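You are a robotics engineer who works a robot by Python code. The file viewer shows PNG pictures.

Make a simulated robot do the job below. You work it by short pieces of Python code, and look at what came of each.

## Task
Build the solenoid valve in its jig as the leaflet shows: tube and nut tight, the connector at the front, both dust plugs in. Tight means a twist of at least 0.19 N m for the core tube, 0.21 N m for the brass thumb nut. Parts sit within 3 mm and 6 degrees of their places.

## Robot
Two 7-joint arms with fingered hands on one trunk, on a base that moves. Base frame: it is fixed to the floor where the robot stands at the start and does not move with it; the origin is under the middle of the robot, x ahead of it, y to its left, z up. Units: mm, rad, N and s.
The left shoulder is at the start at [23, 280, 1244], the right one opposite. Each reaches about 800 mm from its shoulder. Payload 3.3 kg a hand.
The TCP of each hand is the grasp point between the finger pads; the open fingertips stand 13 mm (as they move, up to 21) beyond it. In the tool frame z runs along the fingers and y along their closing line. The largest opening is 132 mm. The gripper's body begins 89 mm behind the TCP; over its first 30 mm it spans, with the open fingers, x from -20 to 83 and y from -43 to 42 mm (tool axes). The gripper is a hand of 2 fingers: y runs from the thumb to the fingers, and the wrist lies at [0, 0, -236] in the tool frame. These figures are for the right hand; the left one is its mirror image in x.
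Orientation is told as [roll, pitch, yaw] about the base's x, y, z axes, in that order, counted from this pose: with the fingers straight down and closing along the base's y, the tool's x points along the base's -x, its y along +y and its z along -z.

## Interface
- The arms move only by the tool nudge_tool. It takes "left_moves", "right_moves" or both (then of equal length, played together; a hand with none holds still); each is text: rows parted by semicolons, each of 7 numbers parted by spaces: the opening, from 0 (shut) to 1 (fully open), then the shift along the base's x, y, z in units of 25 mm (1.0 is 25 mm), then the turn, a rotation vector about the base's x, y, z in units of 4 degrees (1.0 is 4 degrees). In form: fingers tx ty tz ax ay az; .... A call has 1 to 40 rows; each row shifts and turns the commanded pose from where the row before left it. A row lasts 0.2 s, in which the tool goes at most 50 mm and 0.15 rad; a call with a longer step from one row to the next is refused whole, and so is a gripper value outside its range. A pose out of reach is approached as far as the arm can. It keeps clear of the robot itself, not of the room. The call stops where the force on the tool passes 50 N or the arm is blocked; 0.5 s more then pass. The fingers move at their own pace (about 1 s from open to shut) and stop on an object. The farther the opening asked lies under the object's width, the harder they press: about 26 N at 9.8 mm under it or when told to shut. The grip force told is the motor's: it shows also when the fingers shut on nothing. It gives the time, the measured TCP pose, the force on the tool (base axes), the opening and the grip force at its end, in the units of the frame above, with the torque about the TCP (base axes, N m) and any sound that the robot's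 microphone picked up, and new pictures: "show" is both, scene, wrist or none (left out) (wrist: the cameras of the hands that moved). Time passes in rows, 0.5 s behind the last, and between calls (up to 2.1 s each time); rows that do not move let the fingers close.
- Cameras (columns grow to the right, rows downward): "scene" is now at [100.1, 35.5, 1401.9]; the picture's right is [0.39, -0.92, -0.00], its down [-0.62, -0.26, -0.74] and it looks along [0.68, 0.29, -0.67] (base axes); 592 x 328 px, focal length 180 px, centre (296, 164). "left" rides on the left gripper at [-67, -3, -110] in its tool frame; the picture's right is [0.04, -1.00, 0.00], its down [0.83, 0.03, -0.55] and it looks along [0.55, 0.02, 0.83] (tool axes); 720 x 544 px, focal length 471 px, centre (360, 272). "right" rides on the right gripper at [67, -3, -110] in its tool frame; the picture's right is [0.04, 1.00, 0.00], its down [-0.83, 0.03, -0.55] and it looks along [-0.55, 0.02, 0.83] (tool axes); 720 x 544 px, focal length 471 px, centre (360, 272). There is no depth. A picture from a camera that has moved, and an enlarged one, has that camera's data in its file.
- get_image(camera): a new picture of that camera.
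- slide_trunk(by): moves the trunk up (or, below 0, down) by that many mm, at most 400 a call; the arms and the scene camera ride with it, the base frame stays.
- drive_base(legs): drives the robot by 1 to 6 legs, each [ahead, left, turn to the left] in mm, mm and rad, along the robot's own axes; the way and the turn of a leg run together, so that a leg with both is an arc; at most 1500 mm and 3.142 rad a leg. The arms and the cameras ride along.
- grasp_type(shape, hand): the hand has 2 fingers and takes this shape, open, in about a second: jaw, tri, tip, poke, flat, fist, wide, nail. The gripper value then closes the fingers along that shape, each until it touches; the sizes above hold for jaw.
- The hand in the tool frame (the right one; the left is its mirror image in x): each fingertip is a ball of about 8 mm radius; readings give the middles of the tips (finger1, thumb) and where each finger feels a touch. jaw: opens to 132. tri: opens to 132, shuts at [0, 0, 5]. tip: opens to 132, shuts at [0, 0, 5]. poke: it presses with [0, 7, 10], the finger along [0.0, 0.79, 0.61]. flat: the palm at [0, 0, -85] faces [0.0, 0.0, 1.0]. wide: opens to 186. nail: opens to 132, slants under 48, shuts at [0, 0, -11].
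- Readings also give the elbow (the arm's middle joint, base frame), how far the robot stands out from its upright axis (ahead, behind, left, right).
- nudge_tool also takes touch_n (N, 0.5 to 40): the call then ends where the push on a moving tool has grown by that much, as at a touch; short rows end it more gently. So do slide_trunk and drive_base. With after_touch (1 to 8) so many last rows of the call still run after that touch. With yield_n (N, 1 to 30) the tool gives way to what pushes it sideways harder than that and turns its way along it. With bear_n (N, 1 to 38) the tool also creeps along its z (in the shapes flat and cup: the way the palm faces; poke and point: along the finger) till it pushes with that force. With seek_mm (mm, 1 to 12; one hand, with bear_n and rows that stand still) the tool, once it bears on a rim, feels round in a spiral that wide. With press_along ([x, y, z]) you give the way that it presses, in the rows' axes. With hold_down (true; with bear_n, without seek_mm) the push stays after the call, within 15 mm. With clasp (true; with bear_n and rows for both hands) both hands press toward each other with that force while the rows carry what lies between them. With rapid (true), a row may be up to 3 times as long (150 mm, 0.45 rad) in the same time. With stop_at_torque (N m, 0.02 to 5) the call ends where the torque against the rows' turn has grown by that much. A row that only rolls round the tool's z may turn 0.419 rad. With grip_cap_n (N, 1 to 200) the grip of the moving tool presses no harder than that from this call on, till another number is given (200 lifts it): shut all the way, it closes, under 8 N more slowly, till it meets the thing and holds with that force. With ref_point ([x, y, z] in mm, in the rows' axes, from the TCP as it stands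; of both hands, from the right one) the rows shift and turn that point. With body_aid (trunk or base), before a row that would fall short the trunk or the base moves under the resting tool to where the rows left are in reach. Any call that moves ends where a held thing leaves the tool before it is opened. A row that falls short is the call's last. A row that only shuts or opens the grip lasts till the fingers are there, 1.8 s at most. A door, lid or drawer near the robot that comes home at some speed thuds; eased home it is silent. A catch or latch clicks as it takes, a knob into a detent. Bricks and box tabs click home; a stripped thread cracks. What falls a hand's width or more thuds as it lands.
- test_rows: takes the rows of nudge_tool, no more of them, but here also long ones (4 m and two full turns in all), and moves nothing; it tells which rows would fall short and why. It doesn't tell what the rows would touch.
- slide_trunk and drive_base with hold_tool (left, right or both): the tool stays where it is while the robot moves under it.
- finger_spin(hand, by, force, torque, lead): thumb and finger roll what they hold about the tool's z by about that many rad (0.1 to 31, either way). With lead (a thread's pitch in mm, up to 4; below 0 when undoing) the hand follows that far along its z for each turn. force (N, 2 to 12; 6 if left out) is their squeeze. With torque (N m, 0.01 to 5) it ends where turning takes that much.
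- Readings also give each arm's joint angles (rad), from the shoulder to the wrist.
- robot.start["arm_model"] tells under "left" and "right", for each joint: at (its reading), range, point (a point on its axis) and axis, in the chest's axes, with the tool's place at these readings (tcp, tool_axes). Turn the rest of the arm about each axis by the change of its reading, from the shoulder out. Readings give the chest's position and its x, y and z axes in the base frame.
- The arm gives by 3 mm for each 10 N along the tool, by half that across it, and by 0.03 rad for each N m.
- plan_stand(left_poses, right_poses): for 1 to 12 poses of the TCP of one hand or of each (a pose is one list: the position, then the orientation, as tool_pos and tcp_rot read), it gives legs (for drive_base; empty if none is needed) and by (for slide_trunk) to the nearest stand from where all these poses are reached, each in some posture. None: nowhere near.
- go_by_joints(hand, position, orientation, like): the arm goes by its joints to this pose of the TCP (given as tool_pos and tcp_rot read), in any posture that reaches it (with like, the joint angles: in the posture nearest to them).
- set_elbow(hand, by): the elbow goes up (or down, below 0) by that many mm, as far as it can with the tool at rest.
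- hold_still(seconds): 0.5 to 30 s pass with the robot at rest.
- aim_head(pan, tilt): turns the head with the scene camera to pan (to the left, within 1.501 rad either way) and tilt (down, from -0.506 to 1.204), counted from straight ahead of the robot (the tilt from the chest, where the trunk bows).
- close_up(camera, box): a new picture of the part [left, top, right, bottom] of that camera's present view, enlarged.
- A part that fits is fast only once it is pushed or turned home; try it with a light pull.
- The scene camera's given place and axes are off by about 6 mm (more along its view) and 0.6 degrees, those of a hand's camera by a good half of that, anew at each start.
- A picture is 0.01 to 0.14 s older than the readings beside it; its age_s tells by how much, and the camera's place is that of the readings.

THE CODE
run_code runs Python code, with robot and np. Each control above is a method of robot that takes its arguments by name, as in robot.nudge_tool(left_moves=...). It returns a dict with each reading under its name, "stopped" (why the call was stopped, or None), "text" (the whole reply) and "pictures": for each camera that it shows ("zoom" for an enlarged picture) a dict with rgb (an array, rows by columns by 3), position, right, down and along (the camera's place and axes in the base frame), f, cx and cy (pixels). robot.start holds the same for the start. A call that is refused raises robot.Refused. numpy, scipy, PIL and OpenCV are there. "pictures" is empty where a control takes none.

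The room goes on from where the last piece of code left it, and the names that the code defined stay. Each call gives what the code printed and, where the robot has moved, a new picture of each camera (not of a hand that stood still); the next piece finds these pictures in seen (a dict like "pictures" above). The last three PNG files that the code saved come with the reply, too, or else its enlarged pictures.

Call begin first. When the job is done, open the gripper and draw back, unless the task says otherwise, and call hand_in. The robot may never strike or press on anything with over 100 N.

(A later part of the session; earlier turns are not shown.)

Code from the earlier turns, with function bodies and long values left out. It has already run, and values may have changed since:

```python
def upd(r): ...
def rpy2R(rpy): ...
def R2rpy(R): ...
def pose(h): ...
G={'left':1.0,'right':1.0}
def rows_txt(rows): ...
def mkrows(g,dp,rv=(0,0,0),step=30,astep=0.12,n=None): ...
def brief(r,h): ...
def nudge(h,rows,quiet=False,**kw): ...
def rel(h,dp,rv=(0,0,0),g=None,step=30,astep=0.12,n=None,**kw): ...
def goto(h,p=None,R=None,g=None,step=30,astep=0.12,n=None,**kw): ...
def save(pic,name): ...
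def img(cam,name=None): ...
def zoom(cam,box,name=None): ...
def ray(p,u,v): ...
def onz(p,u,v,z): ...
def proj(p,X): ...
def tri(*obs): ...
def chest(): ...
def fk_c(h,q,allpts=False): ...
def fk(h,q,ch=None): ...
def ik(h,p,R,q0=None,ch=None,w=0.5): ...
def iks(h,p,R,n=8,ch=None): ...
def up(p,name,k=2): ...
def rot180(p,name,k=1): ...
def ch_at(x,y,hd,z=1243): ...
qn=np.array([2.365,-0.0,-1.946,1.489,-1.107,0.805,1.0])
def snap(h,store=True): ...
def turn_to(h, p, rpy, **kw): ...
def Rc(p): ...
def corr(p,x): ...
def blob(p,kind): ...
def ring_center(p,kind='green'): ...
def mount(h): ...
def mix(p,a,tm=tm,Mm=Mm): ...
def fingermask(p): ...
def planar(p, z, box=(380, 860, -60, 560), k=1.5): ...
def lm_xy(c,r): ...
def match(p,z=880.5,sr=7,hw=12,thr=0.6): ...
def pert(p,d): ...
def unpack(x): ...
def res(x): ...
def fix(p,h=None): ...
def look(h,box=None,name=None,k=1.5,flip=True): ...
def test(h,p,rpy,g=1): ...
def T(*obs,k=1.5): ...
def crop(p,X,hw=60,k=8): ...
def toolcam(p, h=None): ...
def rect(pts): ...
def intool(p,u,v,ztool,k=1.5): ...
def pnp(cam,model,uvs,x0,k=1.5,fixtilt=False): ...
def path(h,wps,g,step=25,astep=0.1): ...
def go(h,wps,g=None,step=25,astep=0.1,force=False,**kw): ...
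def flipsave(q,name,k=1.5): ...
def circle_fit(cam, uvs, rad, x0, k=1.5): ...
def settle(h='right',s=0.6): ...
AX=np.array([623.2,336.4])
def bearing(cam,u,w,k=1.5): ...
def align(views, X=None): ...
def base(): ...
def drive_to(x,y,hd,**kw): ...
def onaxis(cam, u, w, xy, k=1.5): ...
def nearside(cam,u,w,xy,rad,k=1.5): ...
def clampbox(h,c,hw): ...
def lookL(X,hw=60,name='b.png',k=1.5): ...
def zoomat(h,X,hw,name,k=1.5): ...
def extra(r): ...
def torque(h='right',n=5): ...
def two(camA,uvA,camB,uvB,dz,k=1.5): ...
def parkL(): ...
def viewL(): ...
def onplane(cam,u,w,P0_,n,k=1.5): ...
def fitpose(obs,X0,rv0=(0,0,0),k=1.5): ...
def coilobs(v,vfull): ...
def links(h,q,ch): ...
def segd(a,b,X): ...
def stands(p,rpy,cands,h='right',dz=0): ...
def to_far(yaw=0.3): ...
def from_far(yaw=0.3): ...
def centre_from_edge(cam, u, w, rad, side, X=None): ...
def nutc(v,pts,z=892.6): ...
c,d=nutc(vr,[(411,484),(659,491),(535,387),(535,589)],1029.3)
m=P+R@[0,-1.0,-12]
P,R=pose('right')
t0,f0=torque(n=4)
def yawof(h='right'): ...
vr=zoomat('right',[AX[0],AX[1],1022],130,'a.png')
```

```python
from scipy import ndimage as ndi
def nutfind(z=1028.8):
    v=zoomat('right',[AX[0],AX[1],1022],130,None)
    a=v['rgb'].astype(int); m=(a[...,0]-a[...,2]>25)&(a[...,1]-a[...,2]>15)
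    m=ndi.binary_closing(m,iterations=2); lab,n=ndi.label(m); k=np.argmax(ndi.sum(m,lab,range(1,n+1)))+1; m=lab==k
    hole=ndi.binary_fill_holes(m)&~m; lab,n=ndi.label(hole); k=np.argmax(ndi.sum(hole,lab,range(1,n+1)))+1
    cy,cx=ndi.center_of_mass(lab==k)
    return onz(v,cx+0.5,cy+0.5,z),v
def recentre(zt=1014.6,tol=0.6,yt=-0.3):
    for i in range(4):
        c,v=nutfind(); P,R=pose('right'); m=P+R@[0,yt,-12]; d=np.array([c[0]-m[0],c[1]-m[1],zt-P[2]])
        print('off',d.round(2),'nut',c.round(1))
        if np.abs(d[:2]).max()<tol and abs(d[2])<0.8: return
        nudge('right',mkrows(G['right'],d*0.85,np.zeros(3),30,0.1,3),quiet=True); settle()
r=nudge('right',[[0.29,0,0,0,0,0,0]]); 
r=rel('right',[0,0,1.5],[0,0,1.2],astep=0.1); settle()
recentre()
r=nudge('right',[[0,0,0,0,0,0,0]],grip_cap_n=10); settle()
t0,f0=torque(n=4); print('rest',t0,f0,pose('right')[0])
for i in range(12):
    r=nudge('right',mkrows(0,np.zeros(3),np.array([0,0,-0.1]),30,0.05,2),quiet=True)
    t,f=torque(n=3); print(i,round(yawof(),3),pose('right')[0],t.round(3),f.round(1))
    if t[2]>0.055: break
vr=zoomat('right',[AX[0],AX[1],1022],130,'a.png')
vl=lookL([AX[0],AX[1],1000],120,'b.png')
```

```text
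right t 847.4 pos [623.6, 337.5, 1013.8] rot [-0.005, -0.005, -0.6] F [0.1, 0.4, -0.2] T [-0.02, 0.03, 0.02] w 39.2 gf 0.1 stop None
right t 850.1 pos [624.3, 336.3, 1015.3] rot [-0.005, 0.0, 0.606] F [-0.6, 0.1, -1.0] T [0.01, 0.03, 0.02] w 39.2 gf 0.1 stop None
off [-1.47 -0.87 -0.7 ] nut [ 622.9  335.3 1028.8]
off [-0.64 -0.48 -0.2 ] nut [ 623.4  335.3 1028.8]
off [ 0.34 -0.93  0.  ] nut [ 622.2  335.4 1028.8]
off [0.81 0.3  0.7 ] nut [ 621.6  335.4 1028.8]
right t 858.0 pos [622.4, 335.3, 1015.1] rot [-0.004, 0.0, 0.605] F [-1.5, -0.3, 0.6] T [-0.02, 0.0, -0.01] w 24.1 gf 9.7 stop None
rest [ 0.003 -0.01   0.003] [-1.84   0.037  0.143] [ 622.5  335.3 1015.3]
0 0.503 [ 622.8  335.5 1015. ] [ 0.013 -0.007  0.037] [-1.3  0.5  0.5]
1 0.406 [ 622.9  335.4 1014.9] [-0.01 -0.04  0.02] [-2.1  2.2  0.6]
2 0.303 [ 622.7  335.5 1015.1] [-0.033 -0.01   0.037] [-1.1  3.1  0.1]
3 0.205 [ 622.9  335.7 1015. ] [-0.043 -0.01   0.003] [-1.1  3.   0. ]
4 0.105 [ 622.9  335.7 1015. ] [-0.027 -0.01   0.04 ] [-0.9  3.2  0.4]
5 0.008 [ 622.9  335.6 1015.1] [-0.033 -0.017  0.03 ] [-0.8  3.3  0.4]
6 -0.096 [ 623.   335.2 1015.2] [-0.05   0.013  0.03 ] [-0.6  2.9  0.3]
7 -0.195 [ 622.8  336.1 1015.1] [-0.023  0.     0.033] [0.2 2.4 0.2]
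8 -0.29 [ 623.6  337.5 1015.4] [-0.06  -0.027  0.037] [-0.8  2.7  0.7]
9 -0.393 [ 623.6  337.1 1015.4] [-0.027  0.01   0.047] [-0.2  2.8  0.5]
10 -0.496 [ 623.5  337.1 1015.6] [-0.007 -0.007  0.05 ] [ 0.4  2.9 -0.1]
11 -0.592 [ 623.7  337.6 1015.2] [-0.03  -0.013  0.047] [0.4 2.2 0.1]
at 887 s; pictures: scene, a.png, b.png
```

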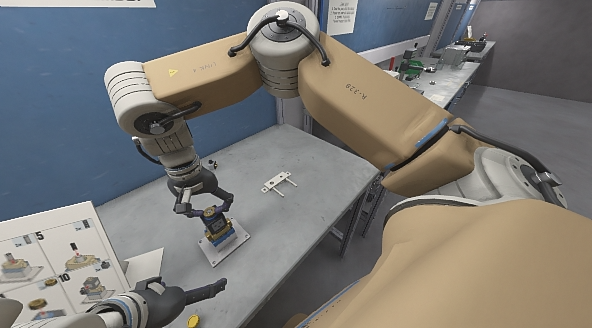

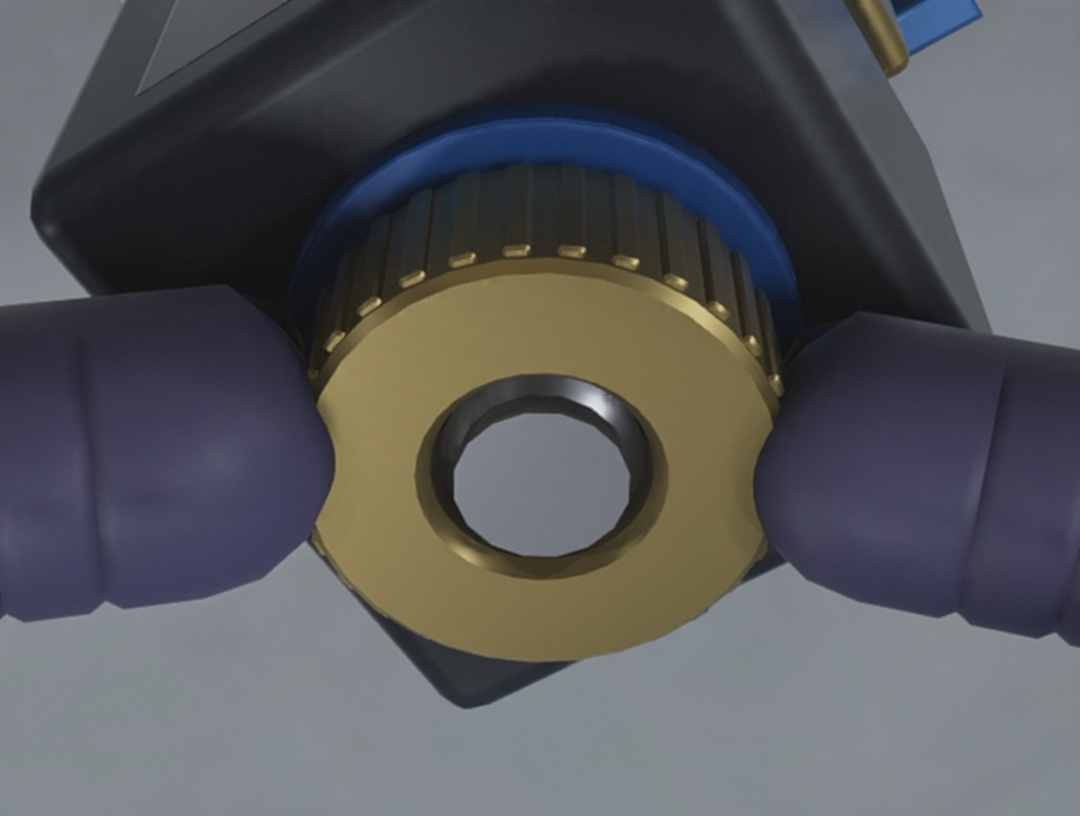

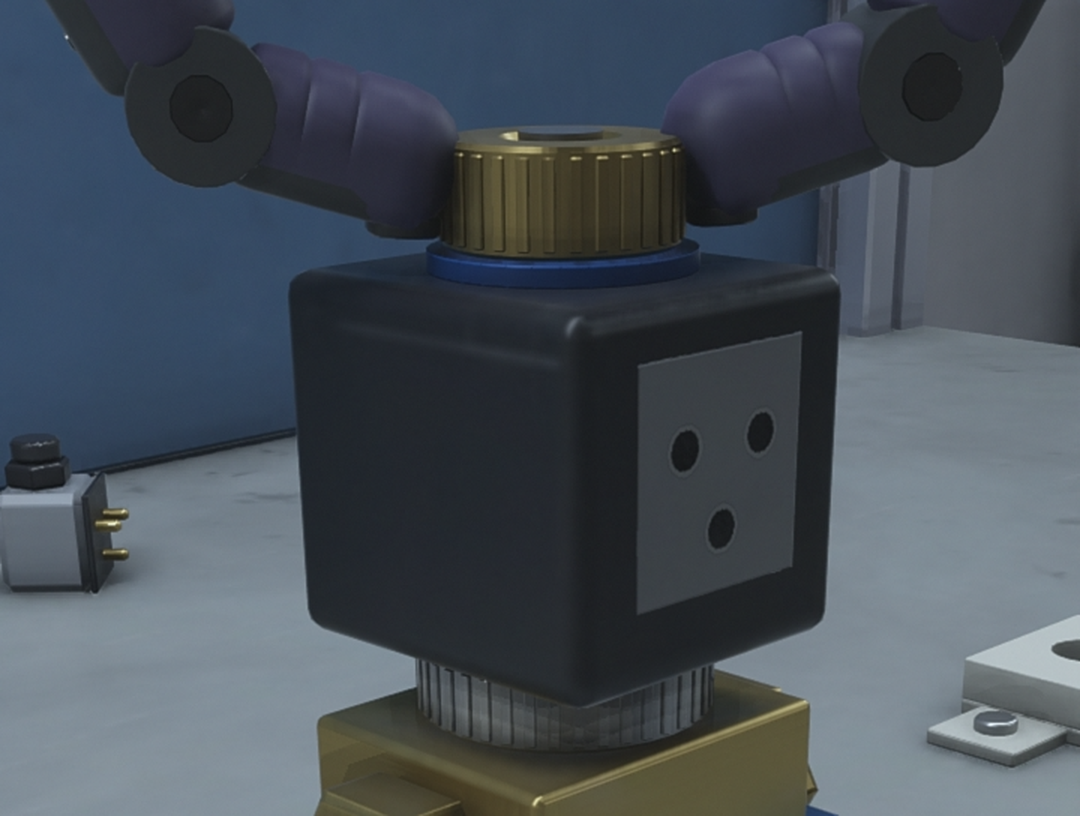

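```python
r=nudge('right',[[0.29,0,0,0,0,0,0]]); 
r=rel('right',[0,0,0],[0,0,1.0],astep=0.1); settle()
recentre(zt=1013.6,tol=0.7)
r=nudge('right',[[0,0,0,0,0,0,0]],grip_cap_n=18); settle()
t0,f0=torque(n=4); print('rest',t0,f0,pose('right')[0])
for i in range(14):
    r=nudge('right',mkrows(0,np.zeros(3),np.array([0,0,-0.05]),30,0.05,2),quiet=True)
    t,f=torque(n=3); print(i,round(yawof(),3),pose('right')[0],t.round(3),f.round(1))
    if t[2]>0.14: break
vr=zoomat('right',[AX[0],AX[1],1022],130,'a.png')
vl=lookL([AX[0],AX[1],1000],120,'b.png')
```

```text
right t 888.0 pos [623.7, 337.4, 1015.7] rot [-0.001, -0.005, -0.592] F [0.1, 0.6, -0.6] T [0.02, -0.03, 0.02] w 36.8 gf 0.1 stop None
right t 890.5 pos [623.6, 336.2, 1015.6] rot [-0.005, -0.005, 0.411] F [0.2, 0.1, 0.8] T [0.0, 0.0, 0.03] w 36.8 gf 0.2 stop None
off [-0.49  0.98 -2.5 ] nut [ 623.4  336.5 1028.8]
off [-0.67 -0.66  0.7 ] nut [ 621.6  335.7 1028.8]
right t 894.0 pos [622.7, 336.8, 1012.8] rot [-0.004, -0.004, 0.406] F [-0.6, 0.5, 1.0] T [-0.06, -0.04, -0.02] w 22.7 gf 18.2 stop None
rest [-0.06 -0.05 -0.03] [-0.24   0.76   0.883] [ 622.7  336.8 1012.9]
0 0.36 [ 622.6  337.  1012.8] [-0.03  -0.027  0.067] [0.1 0.1 0.9]
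1 0.305 [ 622.6  337.  1012.7] [-0.02  -0.007  0.053] [-0.1 -0.1  0.7]
2 0.258 [ 622.7  337.  1012.6] [-0.007  0.01   0.057] [ 0.1 -0.   0.9]
3 0.214 [ 622.7  337.1 1012.6] [-0.003 -0.003  0.077] [ 0.1 -0.3  1. ]
4 0.158 [ 623.6  336.5 1012.6] [0.02  0.023 0.06 ] [-0.3 -0.   1.5]
5 0.112 [ 623.7  336.6 1012.6] [0.017 0.027 0.083] [ 0.1 -0.3  1. ]
6 0.061 [ 623.7  336.6 1012.6] [0.02  0.01  0.087] [ 0.2 -0.2  0.7]
7 0.009 [ 623.7  336.7 1012.6] [0.013 0.023 0.087] [ 0.1 -0.3  1. ]
8 -0.041 [ 623.7  336.7 1012.6] [0.047 0.007 0.12 ] [-0.   0.   1.1]
9 -0.094 [ 623.5  336.6 1012.6] [0.037 0.023 0.133] [2.4 1.4 0.8]
10 -0.141 [ 623.6  336.8 1012.5] [ 0.04  -0.013  0.13 ] [0.4 0.  0.8]
11 -0.188 [ 623.4  336.7 1012.6] [0.01  0.02  0.153] [2.8 1.3 0.6]
at 923 s; pictures: scene, right, a.png, b.png
```

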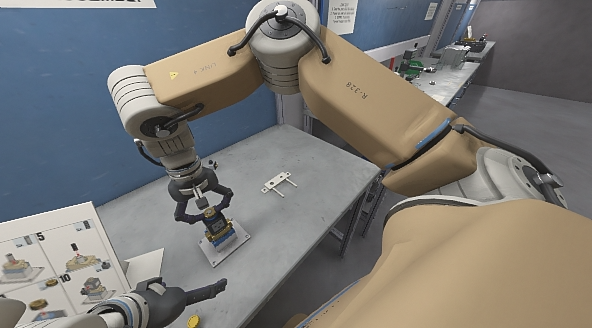

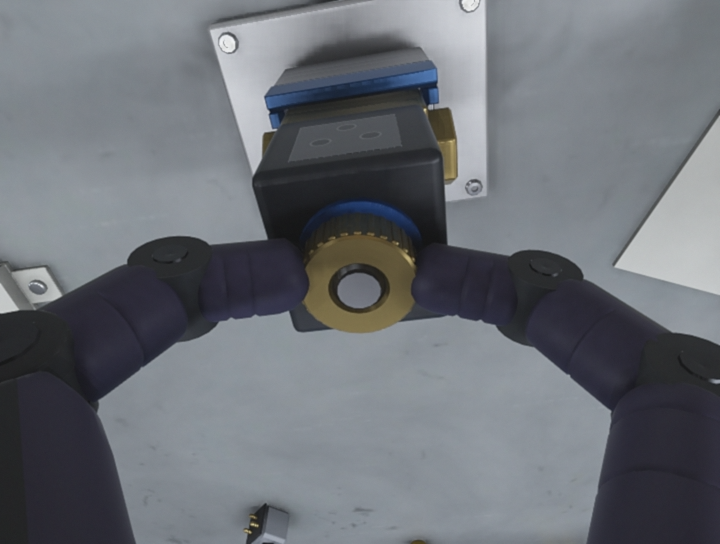

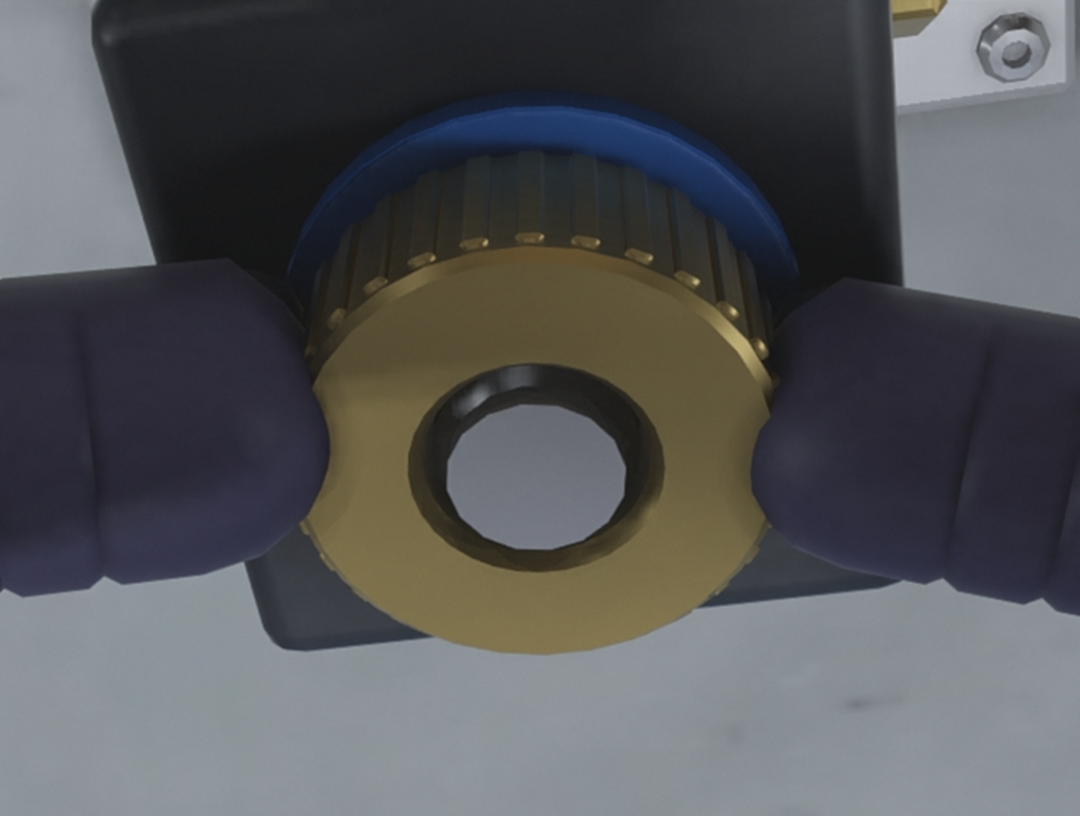

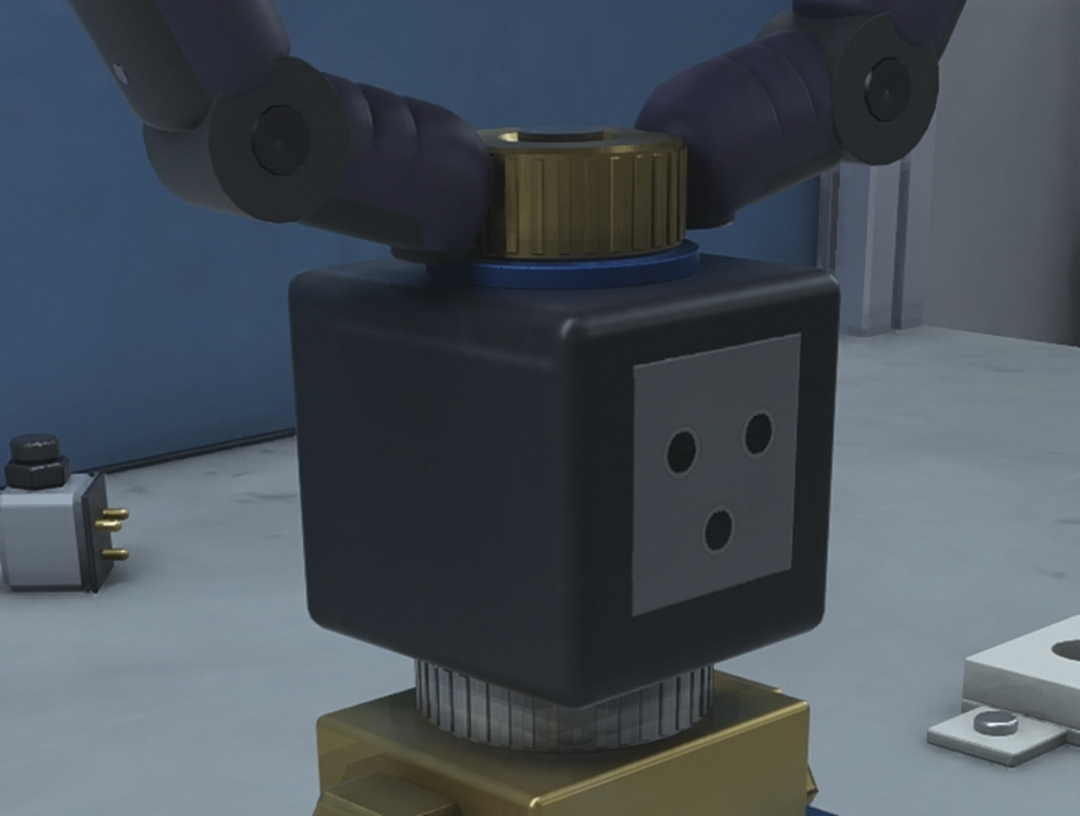

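```python
for i in range(16):
    r=nudge('right',mkrows(0,np.zeros(3),np.array([0,0,-0.04]),30,0.05,2),quiet=True)
    t,f=torque(n=4); print(i,round(yawof(),3),pose('right')[0],t.round(3),f.round(1), [l for l in r['text'].split('\n') if 'sound' in l.lower() or 'heard' in l.lower()])
    if t[2]>0.295: break
vr=zoomat('right',[AX[0],AX[1],1022],130,'a.png')
vl=lookL([AX[0],AX[1],1000],120,'b.png')
```

```text
0 -0.228 [ 623.5  336.8 1012.8] [0.03  0.    0.162] [0.8 0.1 0.6] []
1 -0.266 [ 623.7  336.8 1012.7] [0.03  0.008 0.158] [-1.2  2.1  0.7] []
2 -0.303 [ 623.7  337.  1012.7] [ 0.045 -0.     0.185] [0.1 0.4 1. ] []
3 -0.345 [ 623.4  337.  1012.7] [0.022 0.028 0.18 ] [2.4 1.4 0.7] []
4 -0.385 [ 623.5  337.  1012.7] [0.04 0.   0.21] [0.5 2.5 0.8] []
5 -0.428 [ 623.4  337.  1012.7] [ 0.048 -0.005  0.238] [0.6 3.  0.9] []
6 -0.463 [ 623.5  337.1 1012.7] [ 0.05  -0.005  0.248] [0.  3.3 0.6] []
7 -0.506 [ 623.3  337.7 1014.5] [0.053 0.028 0.268] [0.1 2.7 0.5] []
8 -0.548 [ 623.2  337.8 1014.5] [0.03  0.005 0.27 ] [0.3 3.  0.2] []
9 -0.586 [ 623.2  337.9 1014.5] [0.022 0.008 0.277] [0.4 3.6 0.6] []
10 -0.625 [ 623.3  338.  1014.5] [0.035 0.022 0.3  ] [0.3 3.7 0.8] []
at 952 s; pictures: scene, right, a.png, b.png
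```

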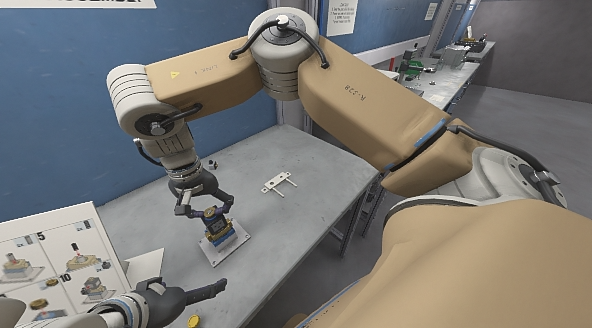

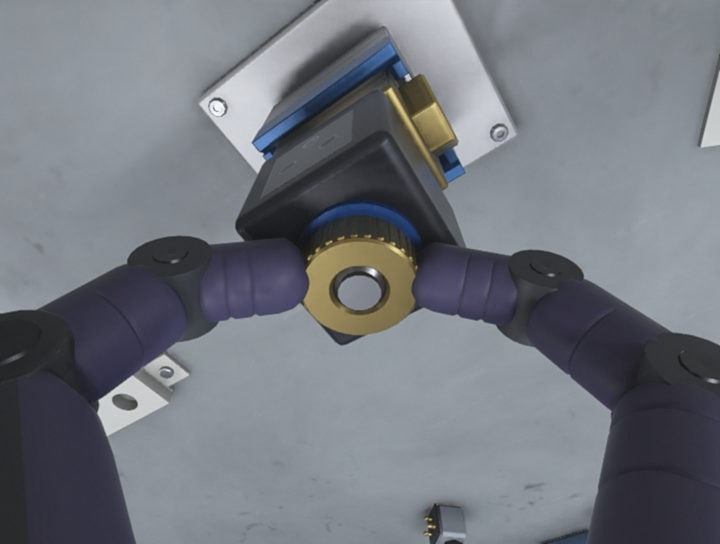

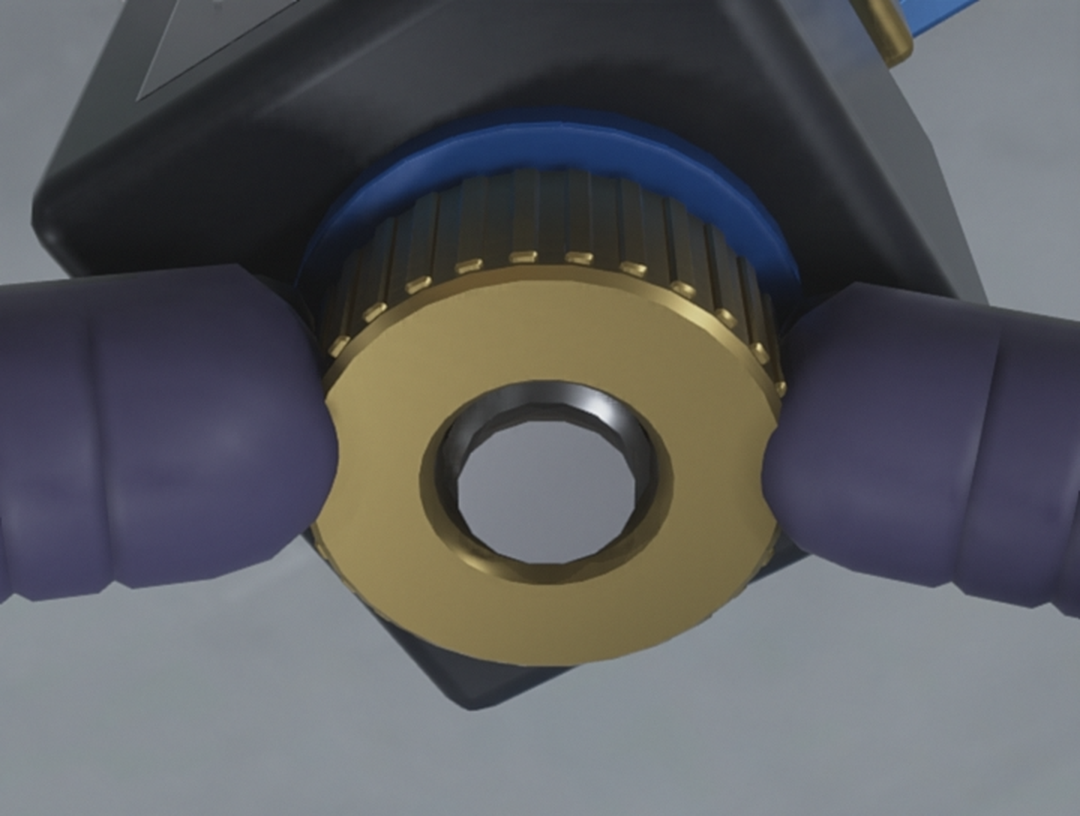

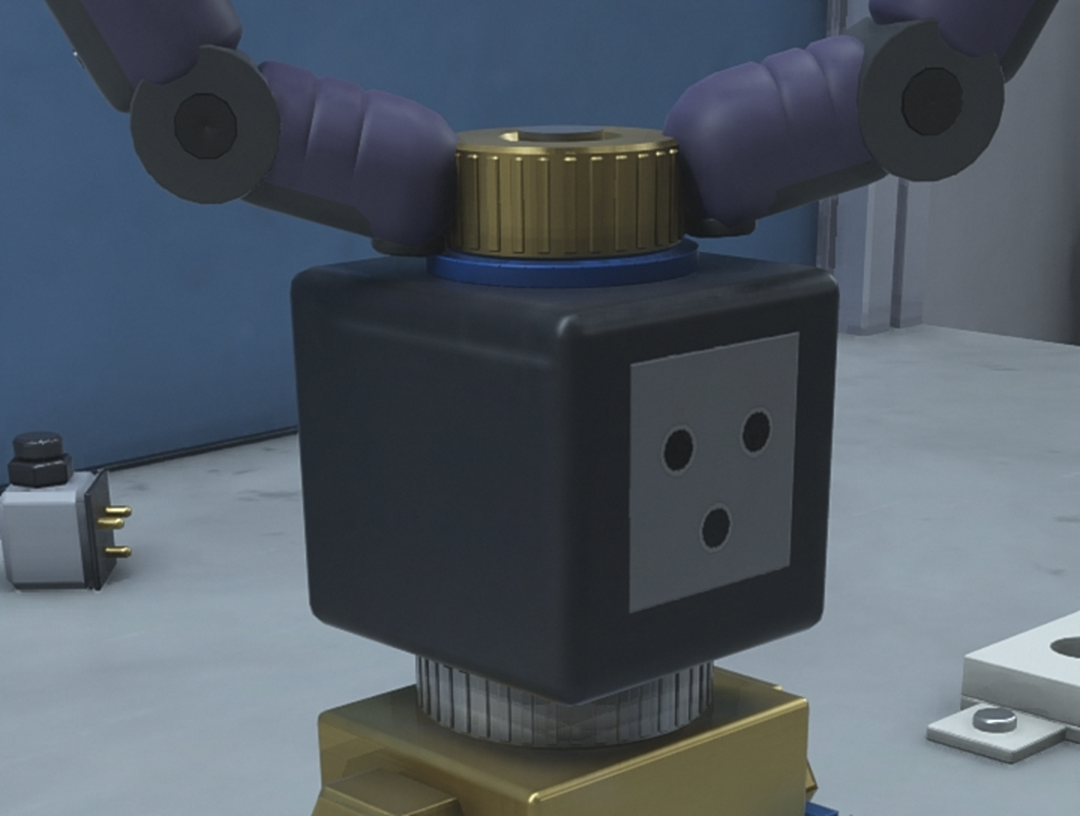

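```python
r=nudge('right',mkrows(0,np.zeros(3),np.array([0,0,-0.035]),30,0.05,2),quiet=True)
t,f=torque(n=8); print(round(yawof(),3),t.round(3),f.round(1))
r=nudge('right',[[0.33,0,0,0,0,0,0]]); settle()
t,f=torque(n=6); print('open',t.round(3),f.round(1))
r=rel('right',[0,0,40],step=10)
r=go('right',[([590,337,1050],[0,0,0])],step=12); settle()
vr=zoomat('right',[600,AX[1],975],130,'a.png')
vl=lookL([AX[0],AX[1],975],160,'b.png')
```

```text
-0.657 [0.024 0.022 0.294] [0.1 3.3 0.8]
right t 958.3 pos [622.4, 335.4, 1013.5] rot [0.0, -0.002, -0.671] F [0.8, 0.6, -0.4] T [-0.01, 0.0, -0.01] w 42.6 gf 0.1 stop None
open [-0.007 -0.002 -0.007] [-0.  -0.1 -0. ]
right t 963.1 pos [623.0, 337.2, 1053.3] rot [0.003, -0.002, -0.668] F [1.0, 0.4, 0.8] T [0.01, 0.01, 0.0] w 42.3 gf 0.1 stop None
right t 964.9 pos [589.7, 336.5, 1048.5] rot [-0.005, 0.002, 0.002] F [0.8, 0.0, -0.4] T [0.05, -0.04, 0.0] w 42.3 gf 0.1 stop None
at 965 s; pictures: scene, right, a.png, b.png
```

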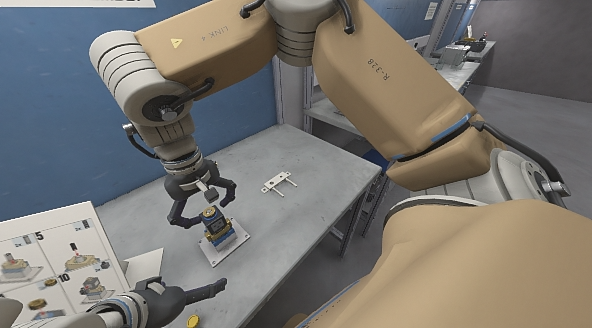

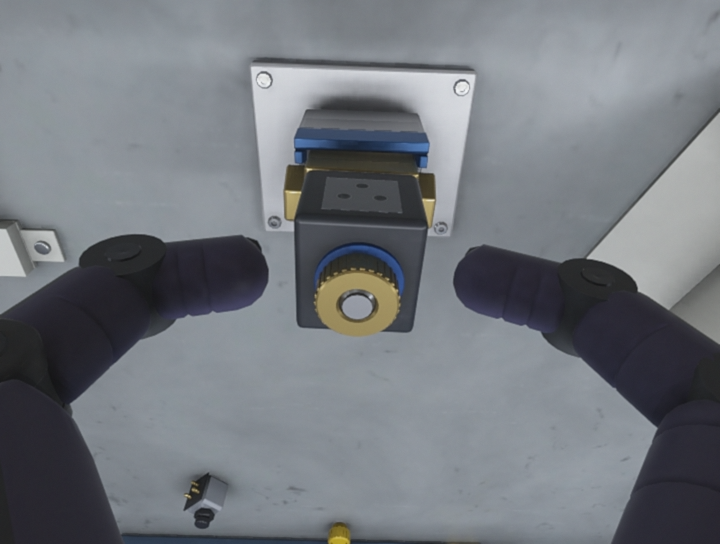

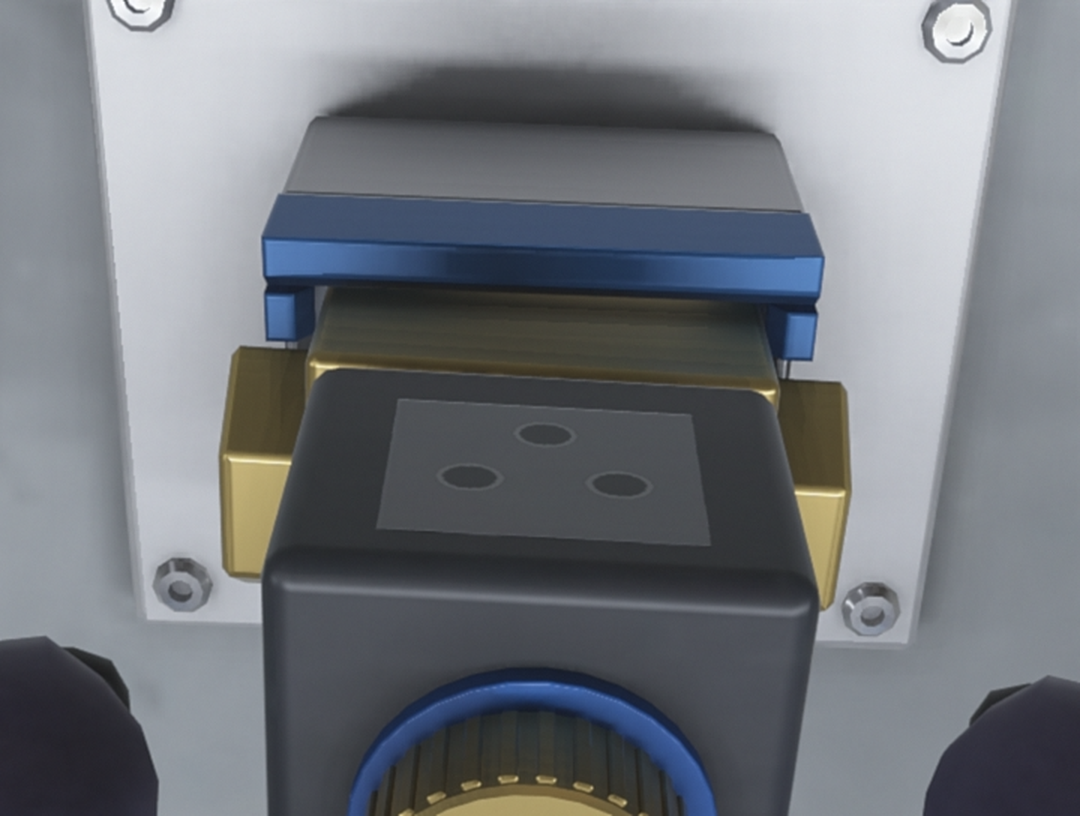

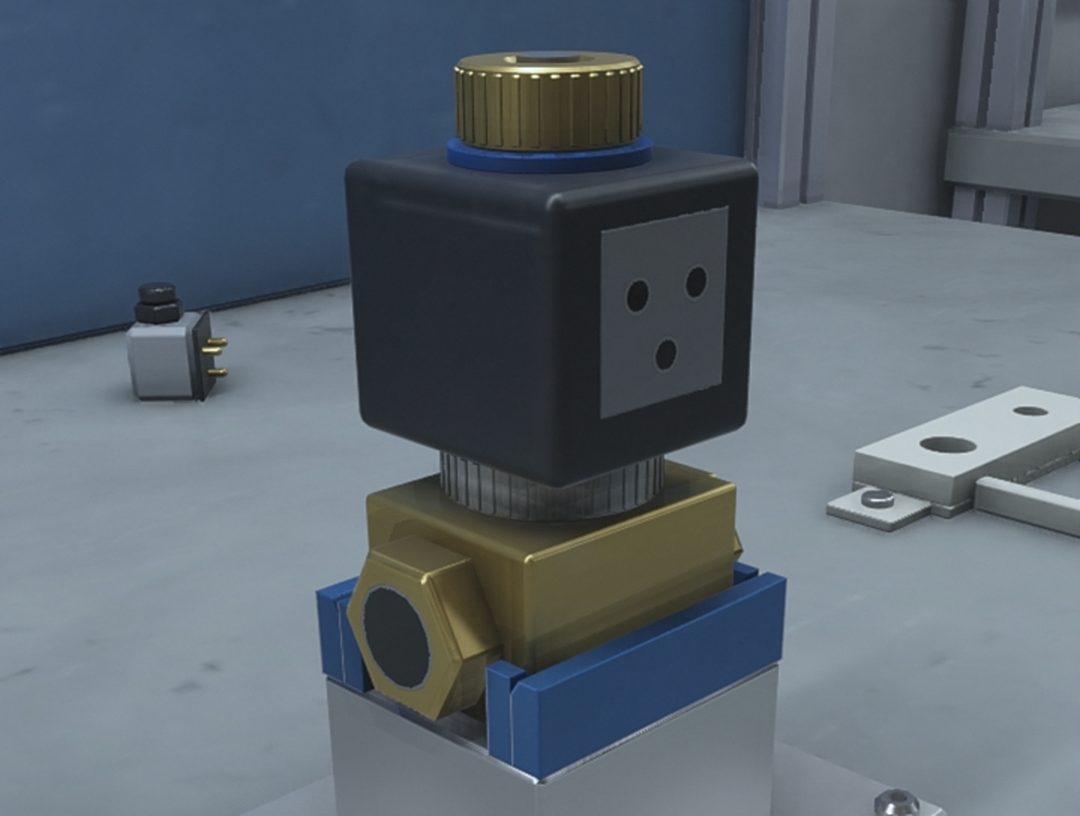

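```python
def edgeyaw(v,a,b,z):
    A=onz(v,a[0]/1.5,a[1]/1.5,z);B=onz(v,b[0]/1.5,b[1]/1.5,z); d=B-A
    return A.round(1),B.round(1),round(float(np.arctan2(d[1],d[0])-np.pi/2),3)
print('plate top',edgeyaw(vr,(377,528),(711,546),1006))
print('plate bot',edgeyaw(vr,(398,399),(692,414),978))
print('body',edgeyaw(vr,(316,362),(772,388),960))
print('rail',edgeyaw(vr,(263,237),(823,257),940.5))
vsock=vr
qn=np.array(r['right_joint_angles']) if 'right_joint_angles' in r else qn
print([k for k in r.keys()])
cands=[(285,330,0.8),(285,380,0.9),(287,440,0.92),(285,330,0.6),(285,400,0.75)]
for yaw in [1.05,-2.09]:
    stands([968,203,900],[0,0,yaw],cands)
```

```text
plate top (array([ 598.3,  322.5, 1006. ]), array([ 598.6,  350.7, 1006. ]), -0.01)
plate bot (array([598.2, 322.4, 978. ]), array([598.4, 350.7, 978. ]), -0.006)
body (array([601.9, 312.6, 960. ]), array([602.5, 360.6, 960. ]), -0.011)
rail (array([595.3, 304.9, 940.5]), array([594.6, 367.3, 940.5]), 0.012)
['stopped', 'text', 'time', 'left_tool_pos', 'left_tcp_rot', 'left_ft_force', 'left_wrist_torque', 'left_gripper_width', 'left_gripper_force', 'left_shape', 'left_fingertips', 'left_joint angles', 'left_elbow', 'right_tool_pos', 'right_tcp_rot', 'right_ft_force', 'right_wrist_torque', 'right_gripper_width', 'right_gripper_force', 'right_shape', 'right_fingertips', 'right_joint angles', 'right_elbow', "right joints allow a turn about the tool's z of", 'trunk travel left (down, up)', 'robot x, y, heading', 'stands out', 'chest position', 'chest axes', 'head pan, tilt', 'pictures']
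[968, 203, 900] [0, 0, 1.05]
   (285, 330, 0.8) [ 1.743  1.029 -2.114  1.025 -1.257  0.277 -0.232] 0.0 0.21 leaflet [372, 378, 390] elbow [ 793.  109. 1255.]
   (285, 380, 0.9) [ 1.732  1.38  -1.957  1.154 -1.36   0.121 -0.368] 0.0 0.11 leaflet [323, 376, 390] elbow [ 791.  113. 1244.]
   (287, 440, 0.92) [ 1.332  1.539 -1.489  1.103 -1.414  0.068 -0.561] 0.0 0.05 leaflet [273, 357, 390] elbow [ 779.  142. 1236.]
   (285, 330, 0.6) [ 1.646  0.478 -2.482  0.537 -1.069  0.761 -0.213] 0.0 0.08 leaflet [336, 334, 390] elbow [ 751.  164. 1237.]
   (285, 400, 0.75) [ 1.733  1.077 -2.11   0.95  -1.271  0.291 -0.402] 0.0 0.19 leaflet [330, 360, 390] elbow [ 778.  140. 1252.]
[968, 203, 900] [0, 0, -2.09]
   (285, 330, 0.8) [ 1.988  0.978 -2.566  1.308 -0.981  0.324 -3.002] 30.4 0.0 leaflet [376, 357, 360] elbow [ 790.  111. 1290.]
   (285, 380, 0.9) [ 2.163  1.294 -2.566  1.518 -1.187  0.065 -3.002] 63.8 0.0 leaflet [322, 322, 322] elbow [ 794.  124. 1275.]
   (287, 440, 0.92) [ 2.298  1.477 -2.566  1.62  -1.374 -0.118 -3.002] 96.9 0.0 leaflet [272, 284, 284] elbow [ 784.  152. 1253.]
   (285, 330, 0.6) [ 1.828  0.602 -2.566  1.016 -0.853  0.547 -3.002] 27.3 0.0 leaflet [383, 354, 367] elbow [ 754.  125. 1280.]
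   (285, 400, 0.75) [ 2.018  1.04  -2.566  1.387 -1.013  0.22  -3.002] 59.3 0.0 leaflet [336, 326, 330] elbow [ 775.  139. 1289.]
at 965 s; pictures: none, as the robot has not moved
```

```python
r=parkL()
r=go('right',[([590,200,1055],[0,0,0]),([535,-10,1045],[0,0,0])],step=20)
r=upd(robot.grasp_type(shape='jaw',hand='right')); G['right']=1
r=nudge('right',[[0.5,0,0,0,0,0,0]])
r=drive_to(202,434,0.6)
r=drive_to(285,390,base()[2],touch_n=10)
r=go('right',[([900,200,1010],[0,0,1.05])],step=18,astep=0.08)
r=upd(robot.drive_base(legs=[[0,0,float(0.88-base()[2])]],hold_tool='right')); print(base(),r['stopped']); brief(r,'right')
r=go('right',[([955,190,965],[0,0,1.05])],step=15); settle()
vc=zoomat('right',[968,203,900],110,'a.png')
```

```text
left t 968.8 pos [498.8, 700.1, 1159.2] rot [0.007, -0.001, 3.099] F [0.0, -0.4, -0.2] T [0.0, 0.0, 0.0] w 104.8 gf 0.1 stop None
right t 973.4 pos [536.4, -11.0, 1044.7] rot [0.001, 0.001, 0.0] F [-0.1, -0.7, -0.3] T [0.0, -0.03, 0.01] w 42.7 gf 0.1 stop None
right t 976.3 pos [536.4, -10.9, 1044.7] rot [0.001, 0.001, 0.0] F [0.6, 0.2, 0.3] T [-0.01, 0.02, 0.0] w 65.3 gf 0.0 stop None
base [202.8, 431.6, 0.611] None L [292.2, 821.6, 1159.5] R [729.8, 260.1, 1044.7] [0.0, 0.001, 0.613]
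base [286.2, 388.6, 0.609] None L [374.5, 779.3, 1160.0] R [812.9, 218.8, 1045.4] [0.002, -0.002, 0.613]
right t 982.6 pos [900.0, 200.7, 1008.0] rot [0.001, 0.004, 1.05] F [0.9, 0.1, -0.5] T [0.06, 0.0, -0.03] w 65.4 gf 0.1 stop None
[285.6   392.7     0.734] None
right t 984.1 pos [901.1, 201.8, 1008.2] rot [0.001, -0.002, 1.053] F [-0.4, -0.7, 0.0] T [-0.02, -0.01, 0.01] w 65.4 gf 0.1 stop None
right t 985.5 pos [955.5, 189.7, 965.4] rot [0.005, 0.002, 1.052] F [-0.3, 0.5, 0.0] T [0.0, 0.04, -0.04] w 65.4 gf 0.1 stop None
at 986 s; pictures: scene, right, left, a.png
```

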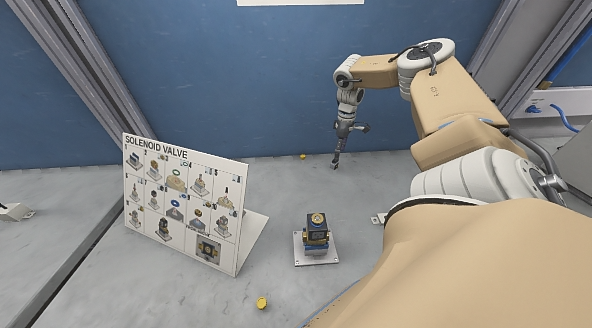

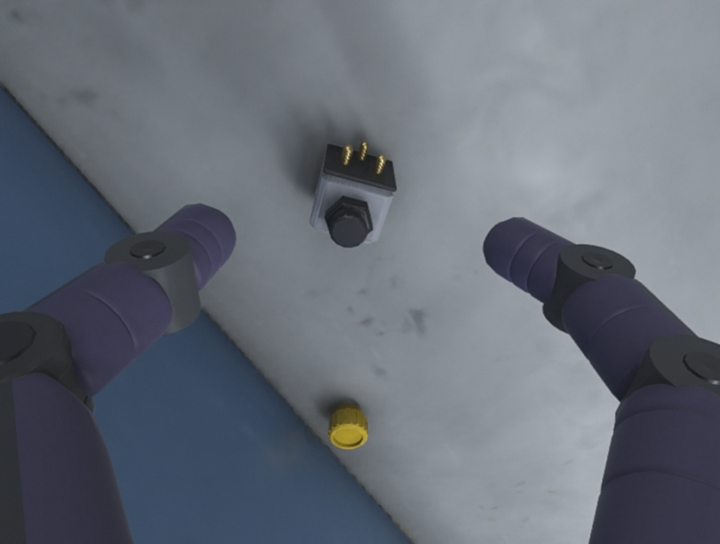

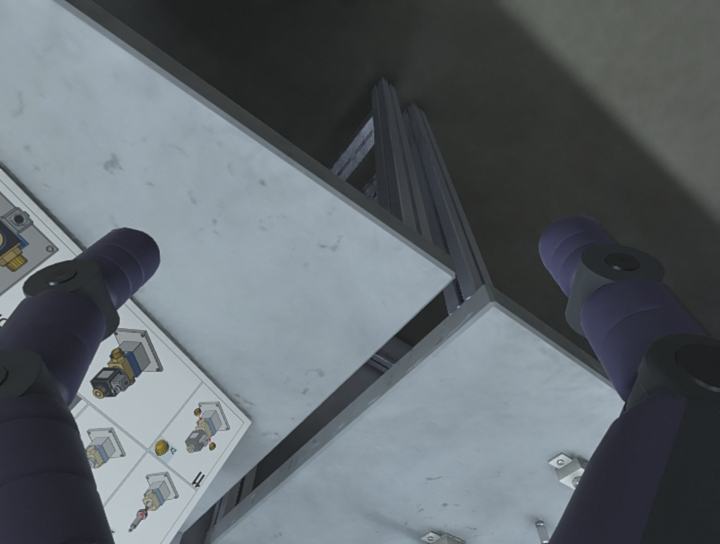

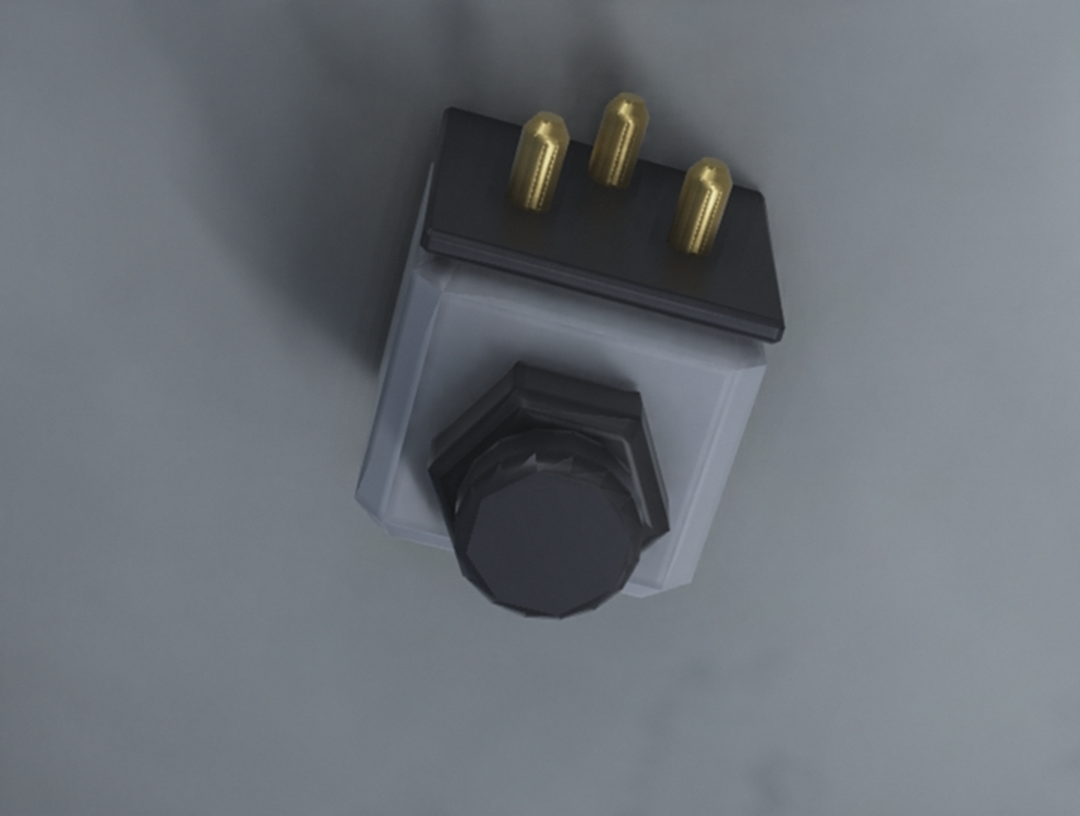

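```python
print('bot',edgeyaw(vc,(449,107),(763,192),880))
for z in [907,908,909]: print('top',edgeyaw(vc,(426,230),(785,325),z))
A=onz(vc,449/1.5,107/1.5,880);B=onz(vc,763/1.5,192/1.5,880); print(np.linalg.norm(A-B))
for z in [920,922,924]: print('gland',onz(vc,554/1.5,541/1.5,z))
yawc=np.arctan2((B-A)[1],(B-A)[0])-np.pi/2; print(yawc)
F=(A+B)/2; n=np.array([np.cos(yawc),np.sin(yawc),0]); print(F,F+13*n)
r=go('right',[(list(F+13*n+[0,0,62]),[0,0,yawc])],g=0.42,step=12); settle()
vc2=zoomat('right',F+[0,0,20],110,'a.png')
```

```text
bot (array([966.7, 182.8, 880. ]), array([946.3, 201.6, 880. ]), 0.825)
top (array([967.1, 183. , 907. ]), array([946.4, 202.2, 907. ]), 0.822)
top (array([966.8, 182.7, 908. ]), array([946.3, 201.8, 908. ]), 0.822)
top (array([966.6, 182.4, 909. ]), array([946.2, 201.4, 909. ]), 0.822)
27.809003977730143
gland [967.407 204.578 920.   ]
gland [966.861 203.625 922.   ]
gland [966.316 202.673 924.   ]
0.8247616780167633
[956.505 192.207 880.   ] [965.328 201.754 880.   ]
right t 987.4 pos [964.6, 201.1, 944.5] rot [-0.004, -0.003, 0.822] F [0.0, -0.3, -0.7] T [0.01, 0.01, 0.01] w 56.0 gf 0.1 stop None
at 988 s; pictures: scene, right, a.png
```

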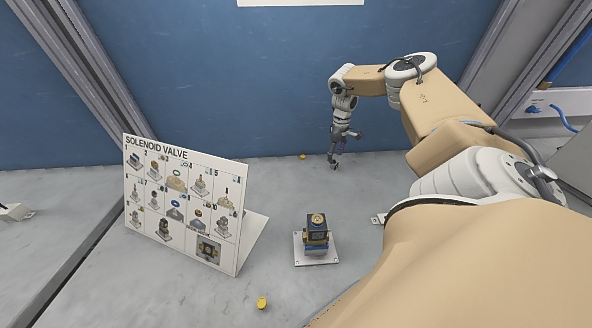

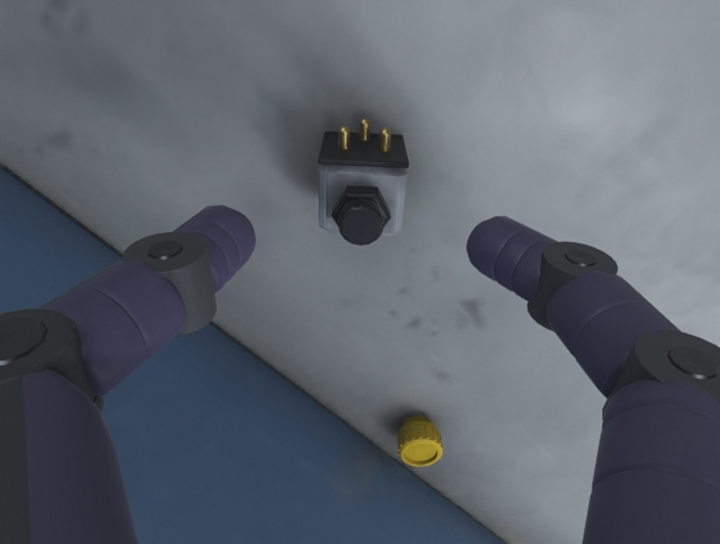

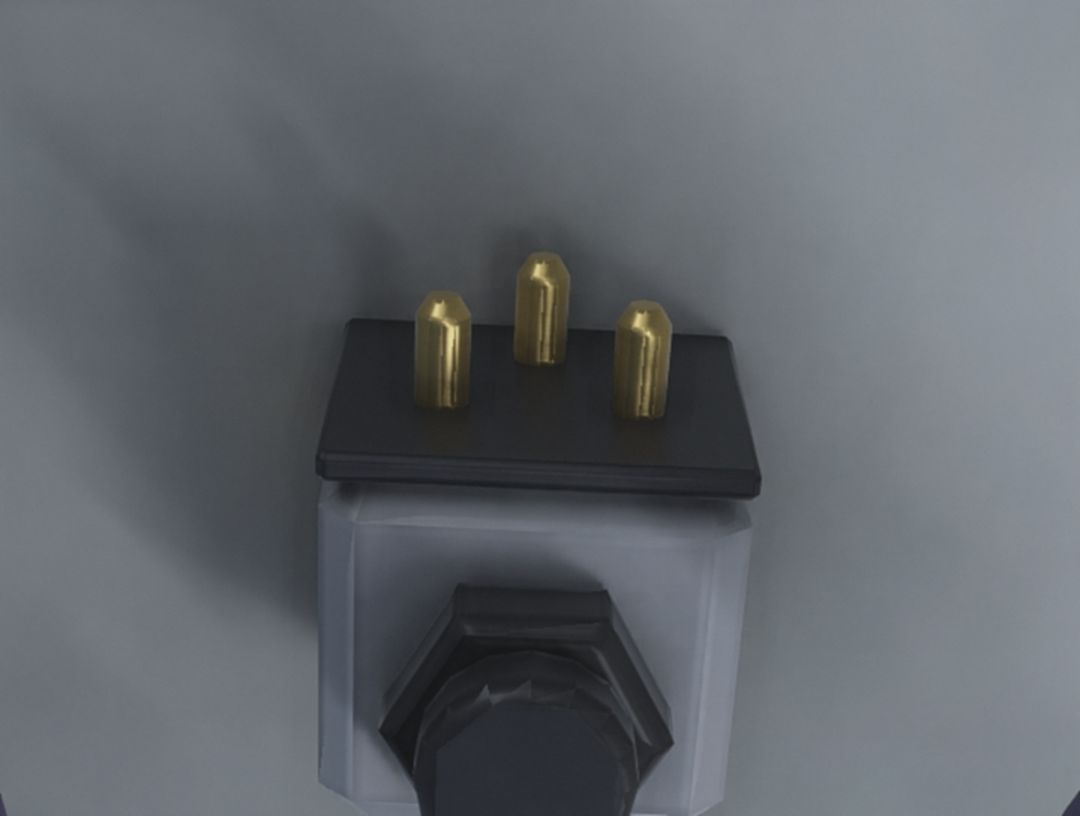

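```python
print('bot',edgeyaw(vc2,(347,319),(731,337),880))
print('top',edgeyaw(vc2,(318,453),(760,472),908))
A=onz(vc2,318/1.5,453/1.5,908);B=onz(vc2,760/1.5,472/1.5,908); F=(A+B)/2; F[2]=880
yawc=0.823; n=np.array([np.cos(yawc),np.sin(yawc),0]); s=np.array([-np.sin(yawc),np.cos(yawc),0])
print('back edge',(onz(vc2,320/1.5,785/1.5,906)-F)@n)
for nm,uv in [('L',(441,397)),('M',(540,355)),('R',(640,408))]:
    o,d=ray(vc2,uv[0]/1.5,uv[1]/1.5); X=o+d*((F-o)@n)/(d@n); print(nm,(X-F)@s,X[2])
for nm,uv,z in [('L',(443,296),897.3),('M',(544,256),887.3),('R',(645,305),897.3)]:
    X=onz(vc2,uv[0]/1.5,uv[1]/1.5,z); print(nm,(X-F)@n,(X-F)@s)
tgt=F+14*n+[0,0,19.3]+0.5*s
r=go('right',[(list(tgt),[0,0,yawc])],step=8,touch_n=3); settle()
P,R=pose('right'); print(tgt,P)
vc3=zoomat('right',F+8*n+[0,0,20],140,'a.png')
print(proj(vc3,F+[0,0,28])*1.5)
```

```text
bot (array([967.5, 182.9, 880. ]), array([946.7, 202.3, 880. ]), 0.821)
top (array([967.5, 182.9, 908. ]), array([946.7, 202.2, 908. ]), 0.824)
back edge 25.07742052017685
L -6.7196603379186035 896.3332195254163
M 0.03501931357452663 886.39729391369
R 6.858095140652202 896.7684162476144
L -7.156625947117153 -6.723092496523619
M -7.275665869107176 -0.03244575912385215
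R -7.166379252158714 6.655879955632291
right t 990.1 pos [967.0, 201.6, 898.2] rot [-0.004, -0.001, 0.822] F [-0.6, -0.9, 0.1] T [-0.02, -0.01, -0.01] w 56.1 gf 0.0 stop None
[966.227 203.149 899.3  ] [967.  201.4 898.4]
[547.269 358.233]
at 991 s; pictures: scene, right, a.png
```

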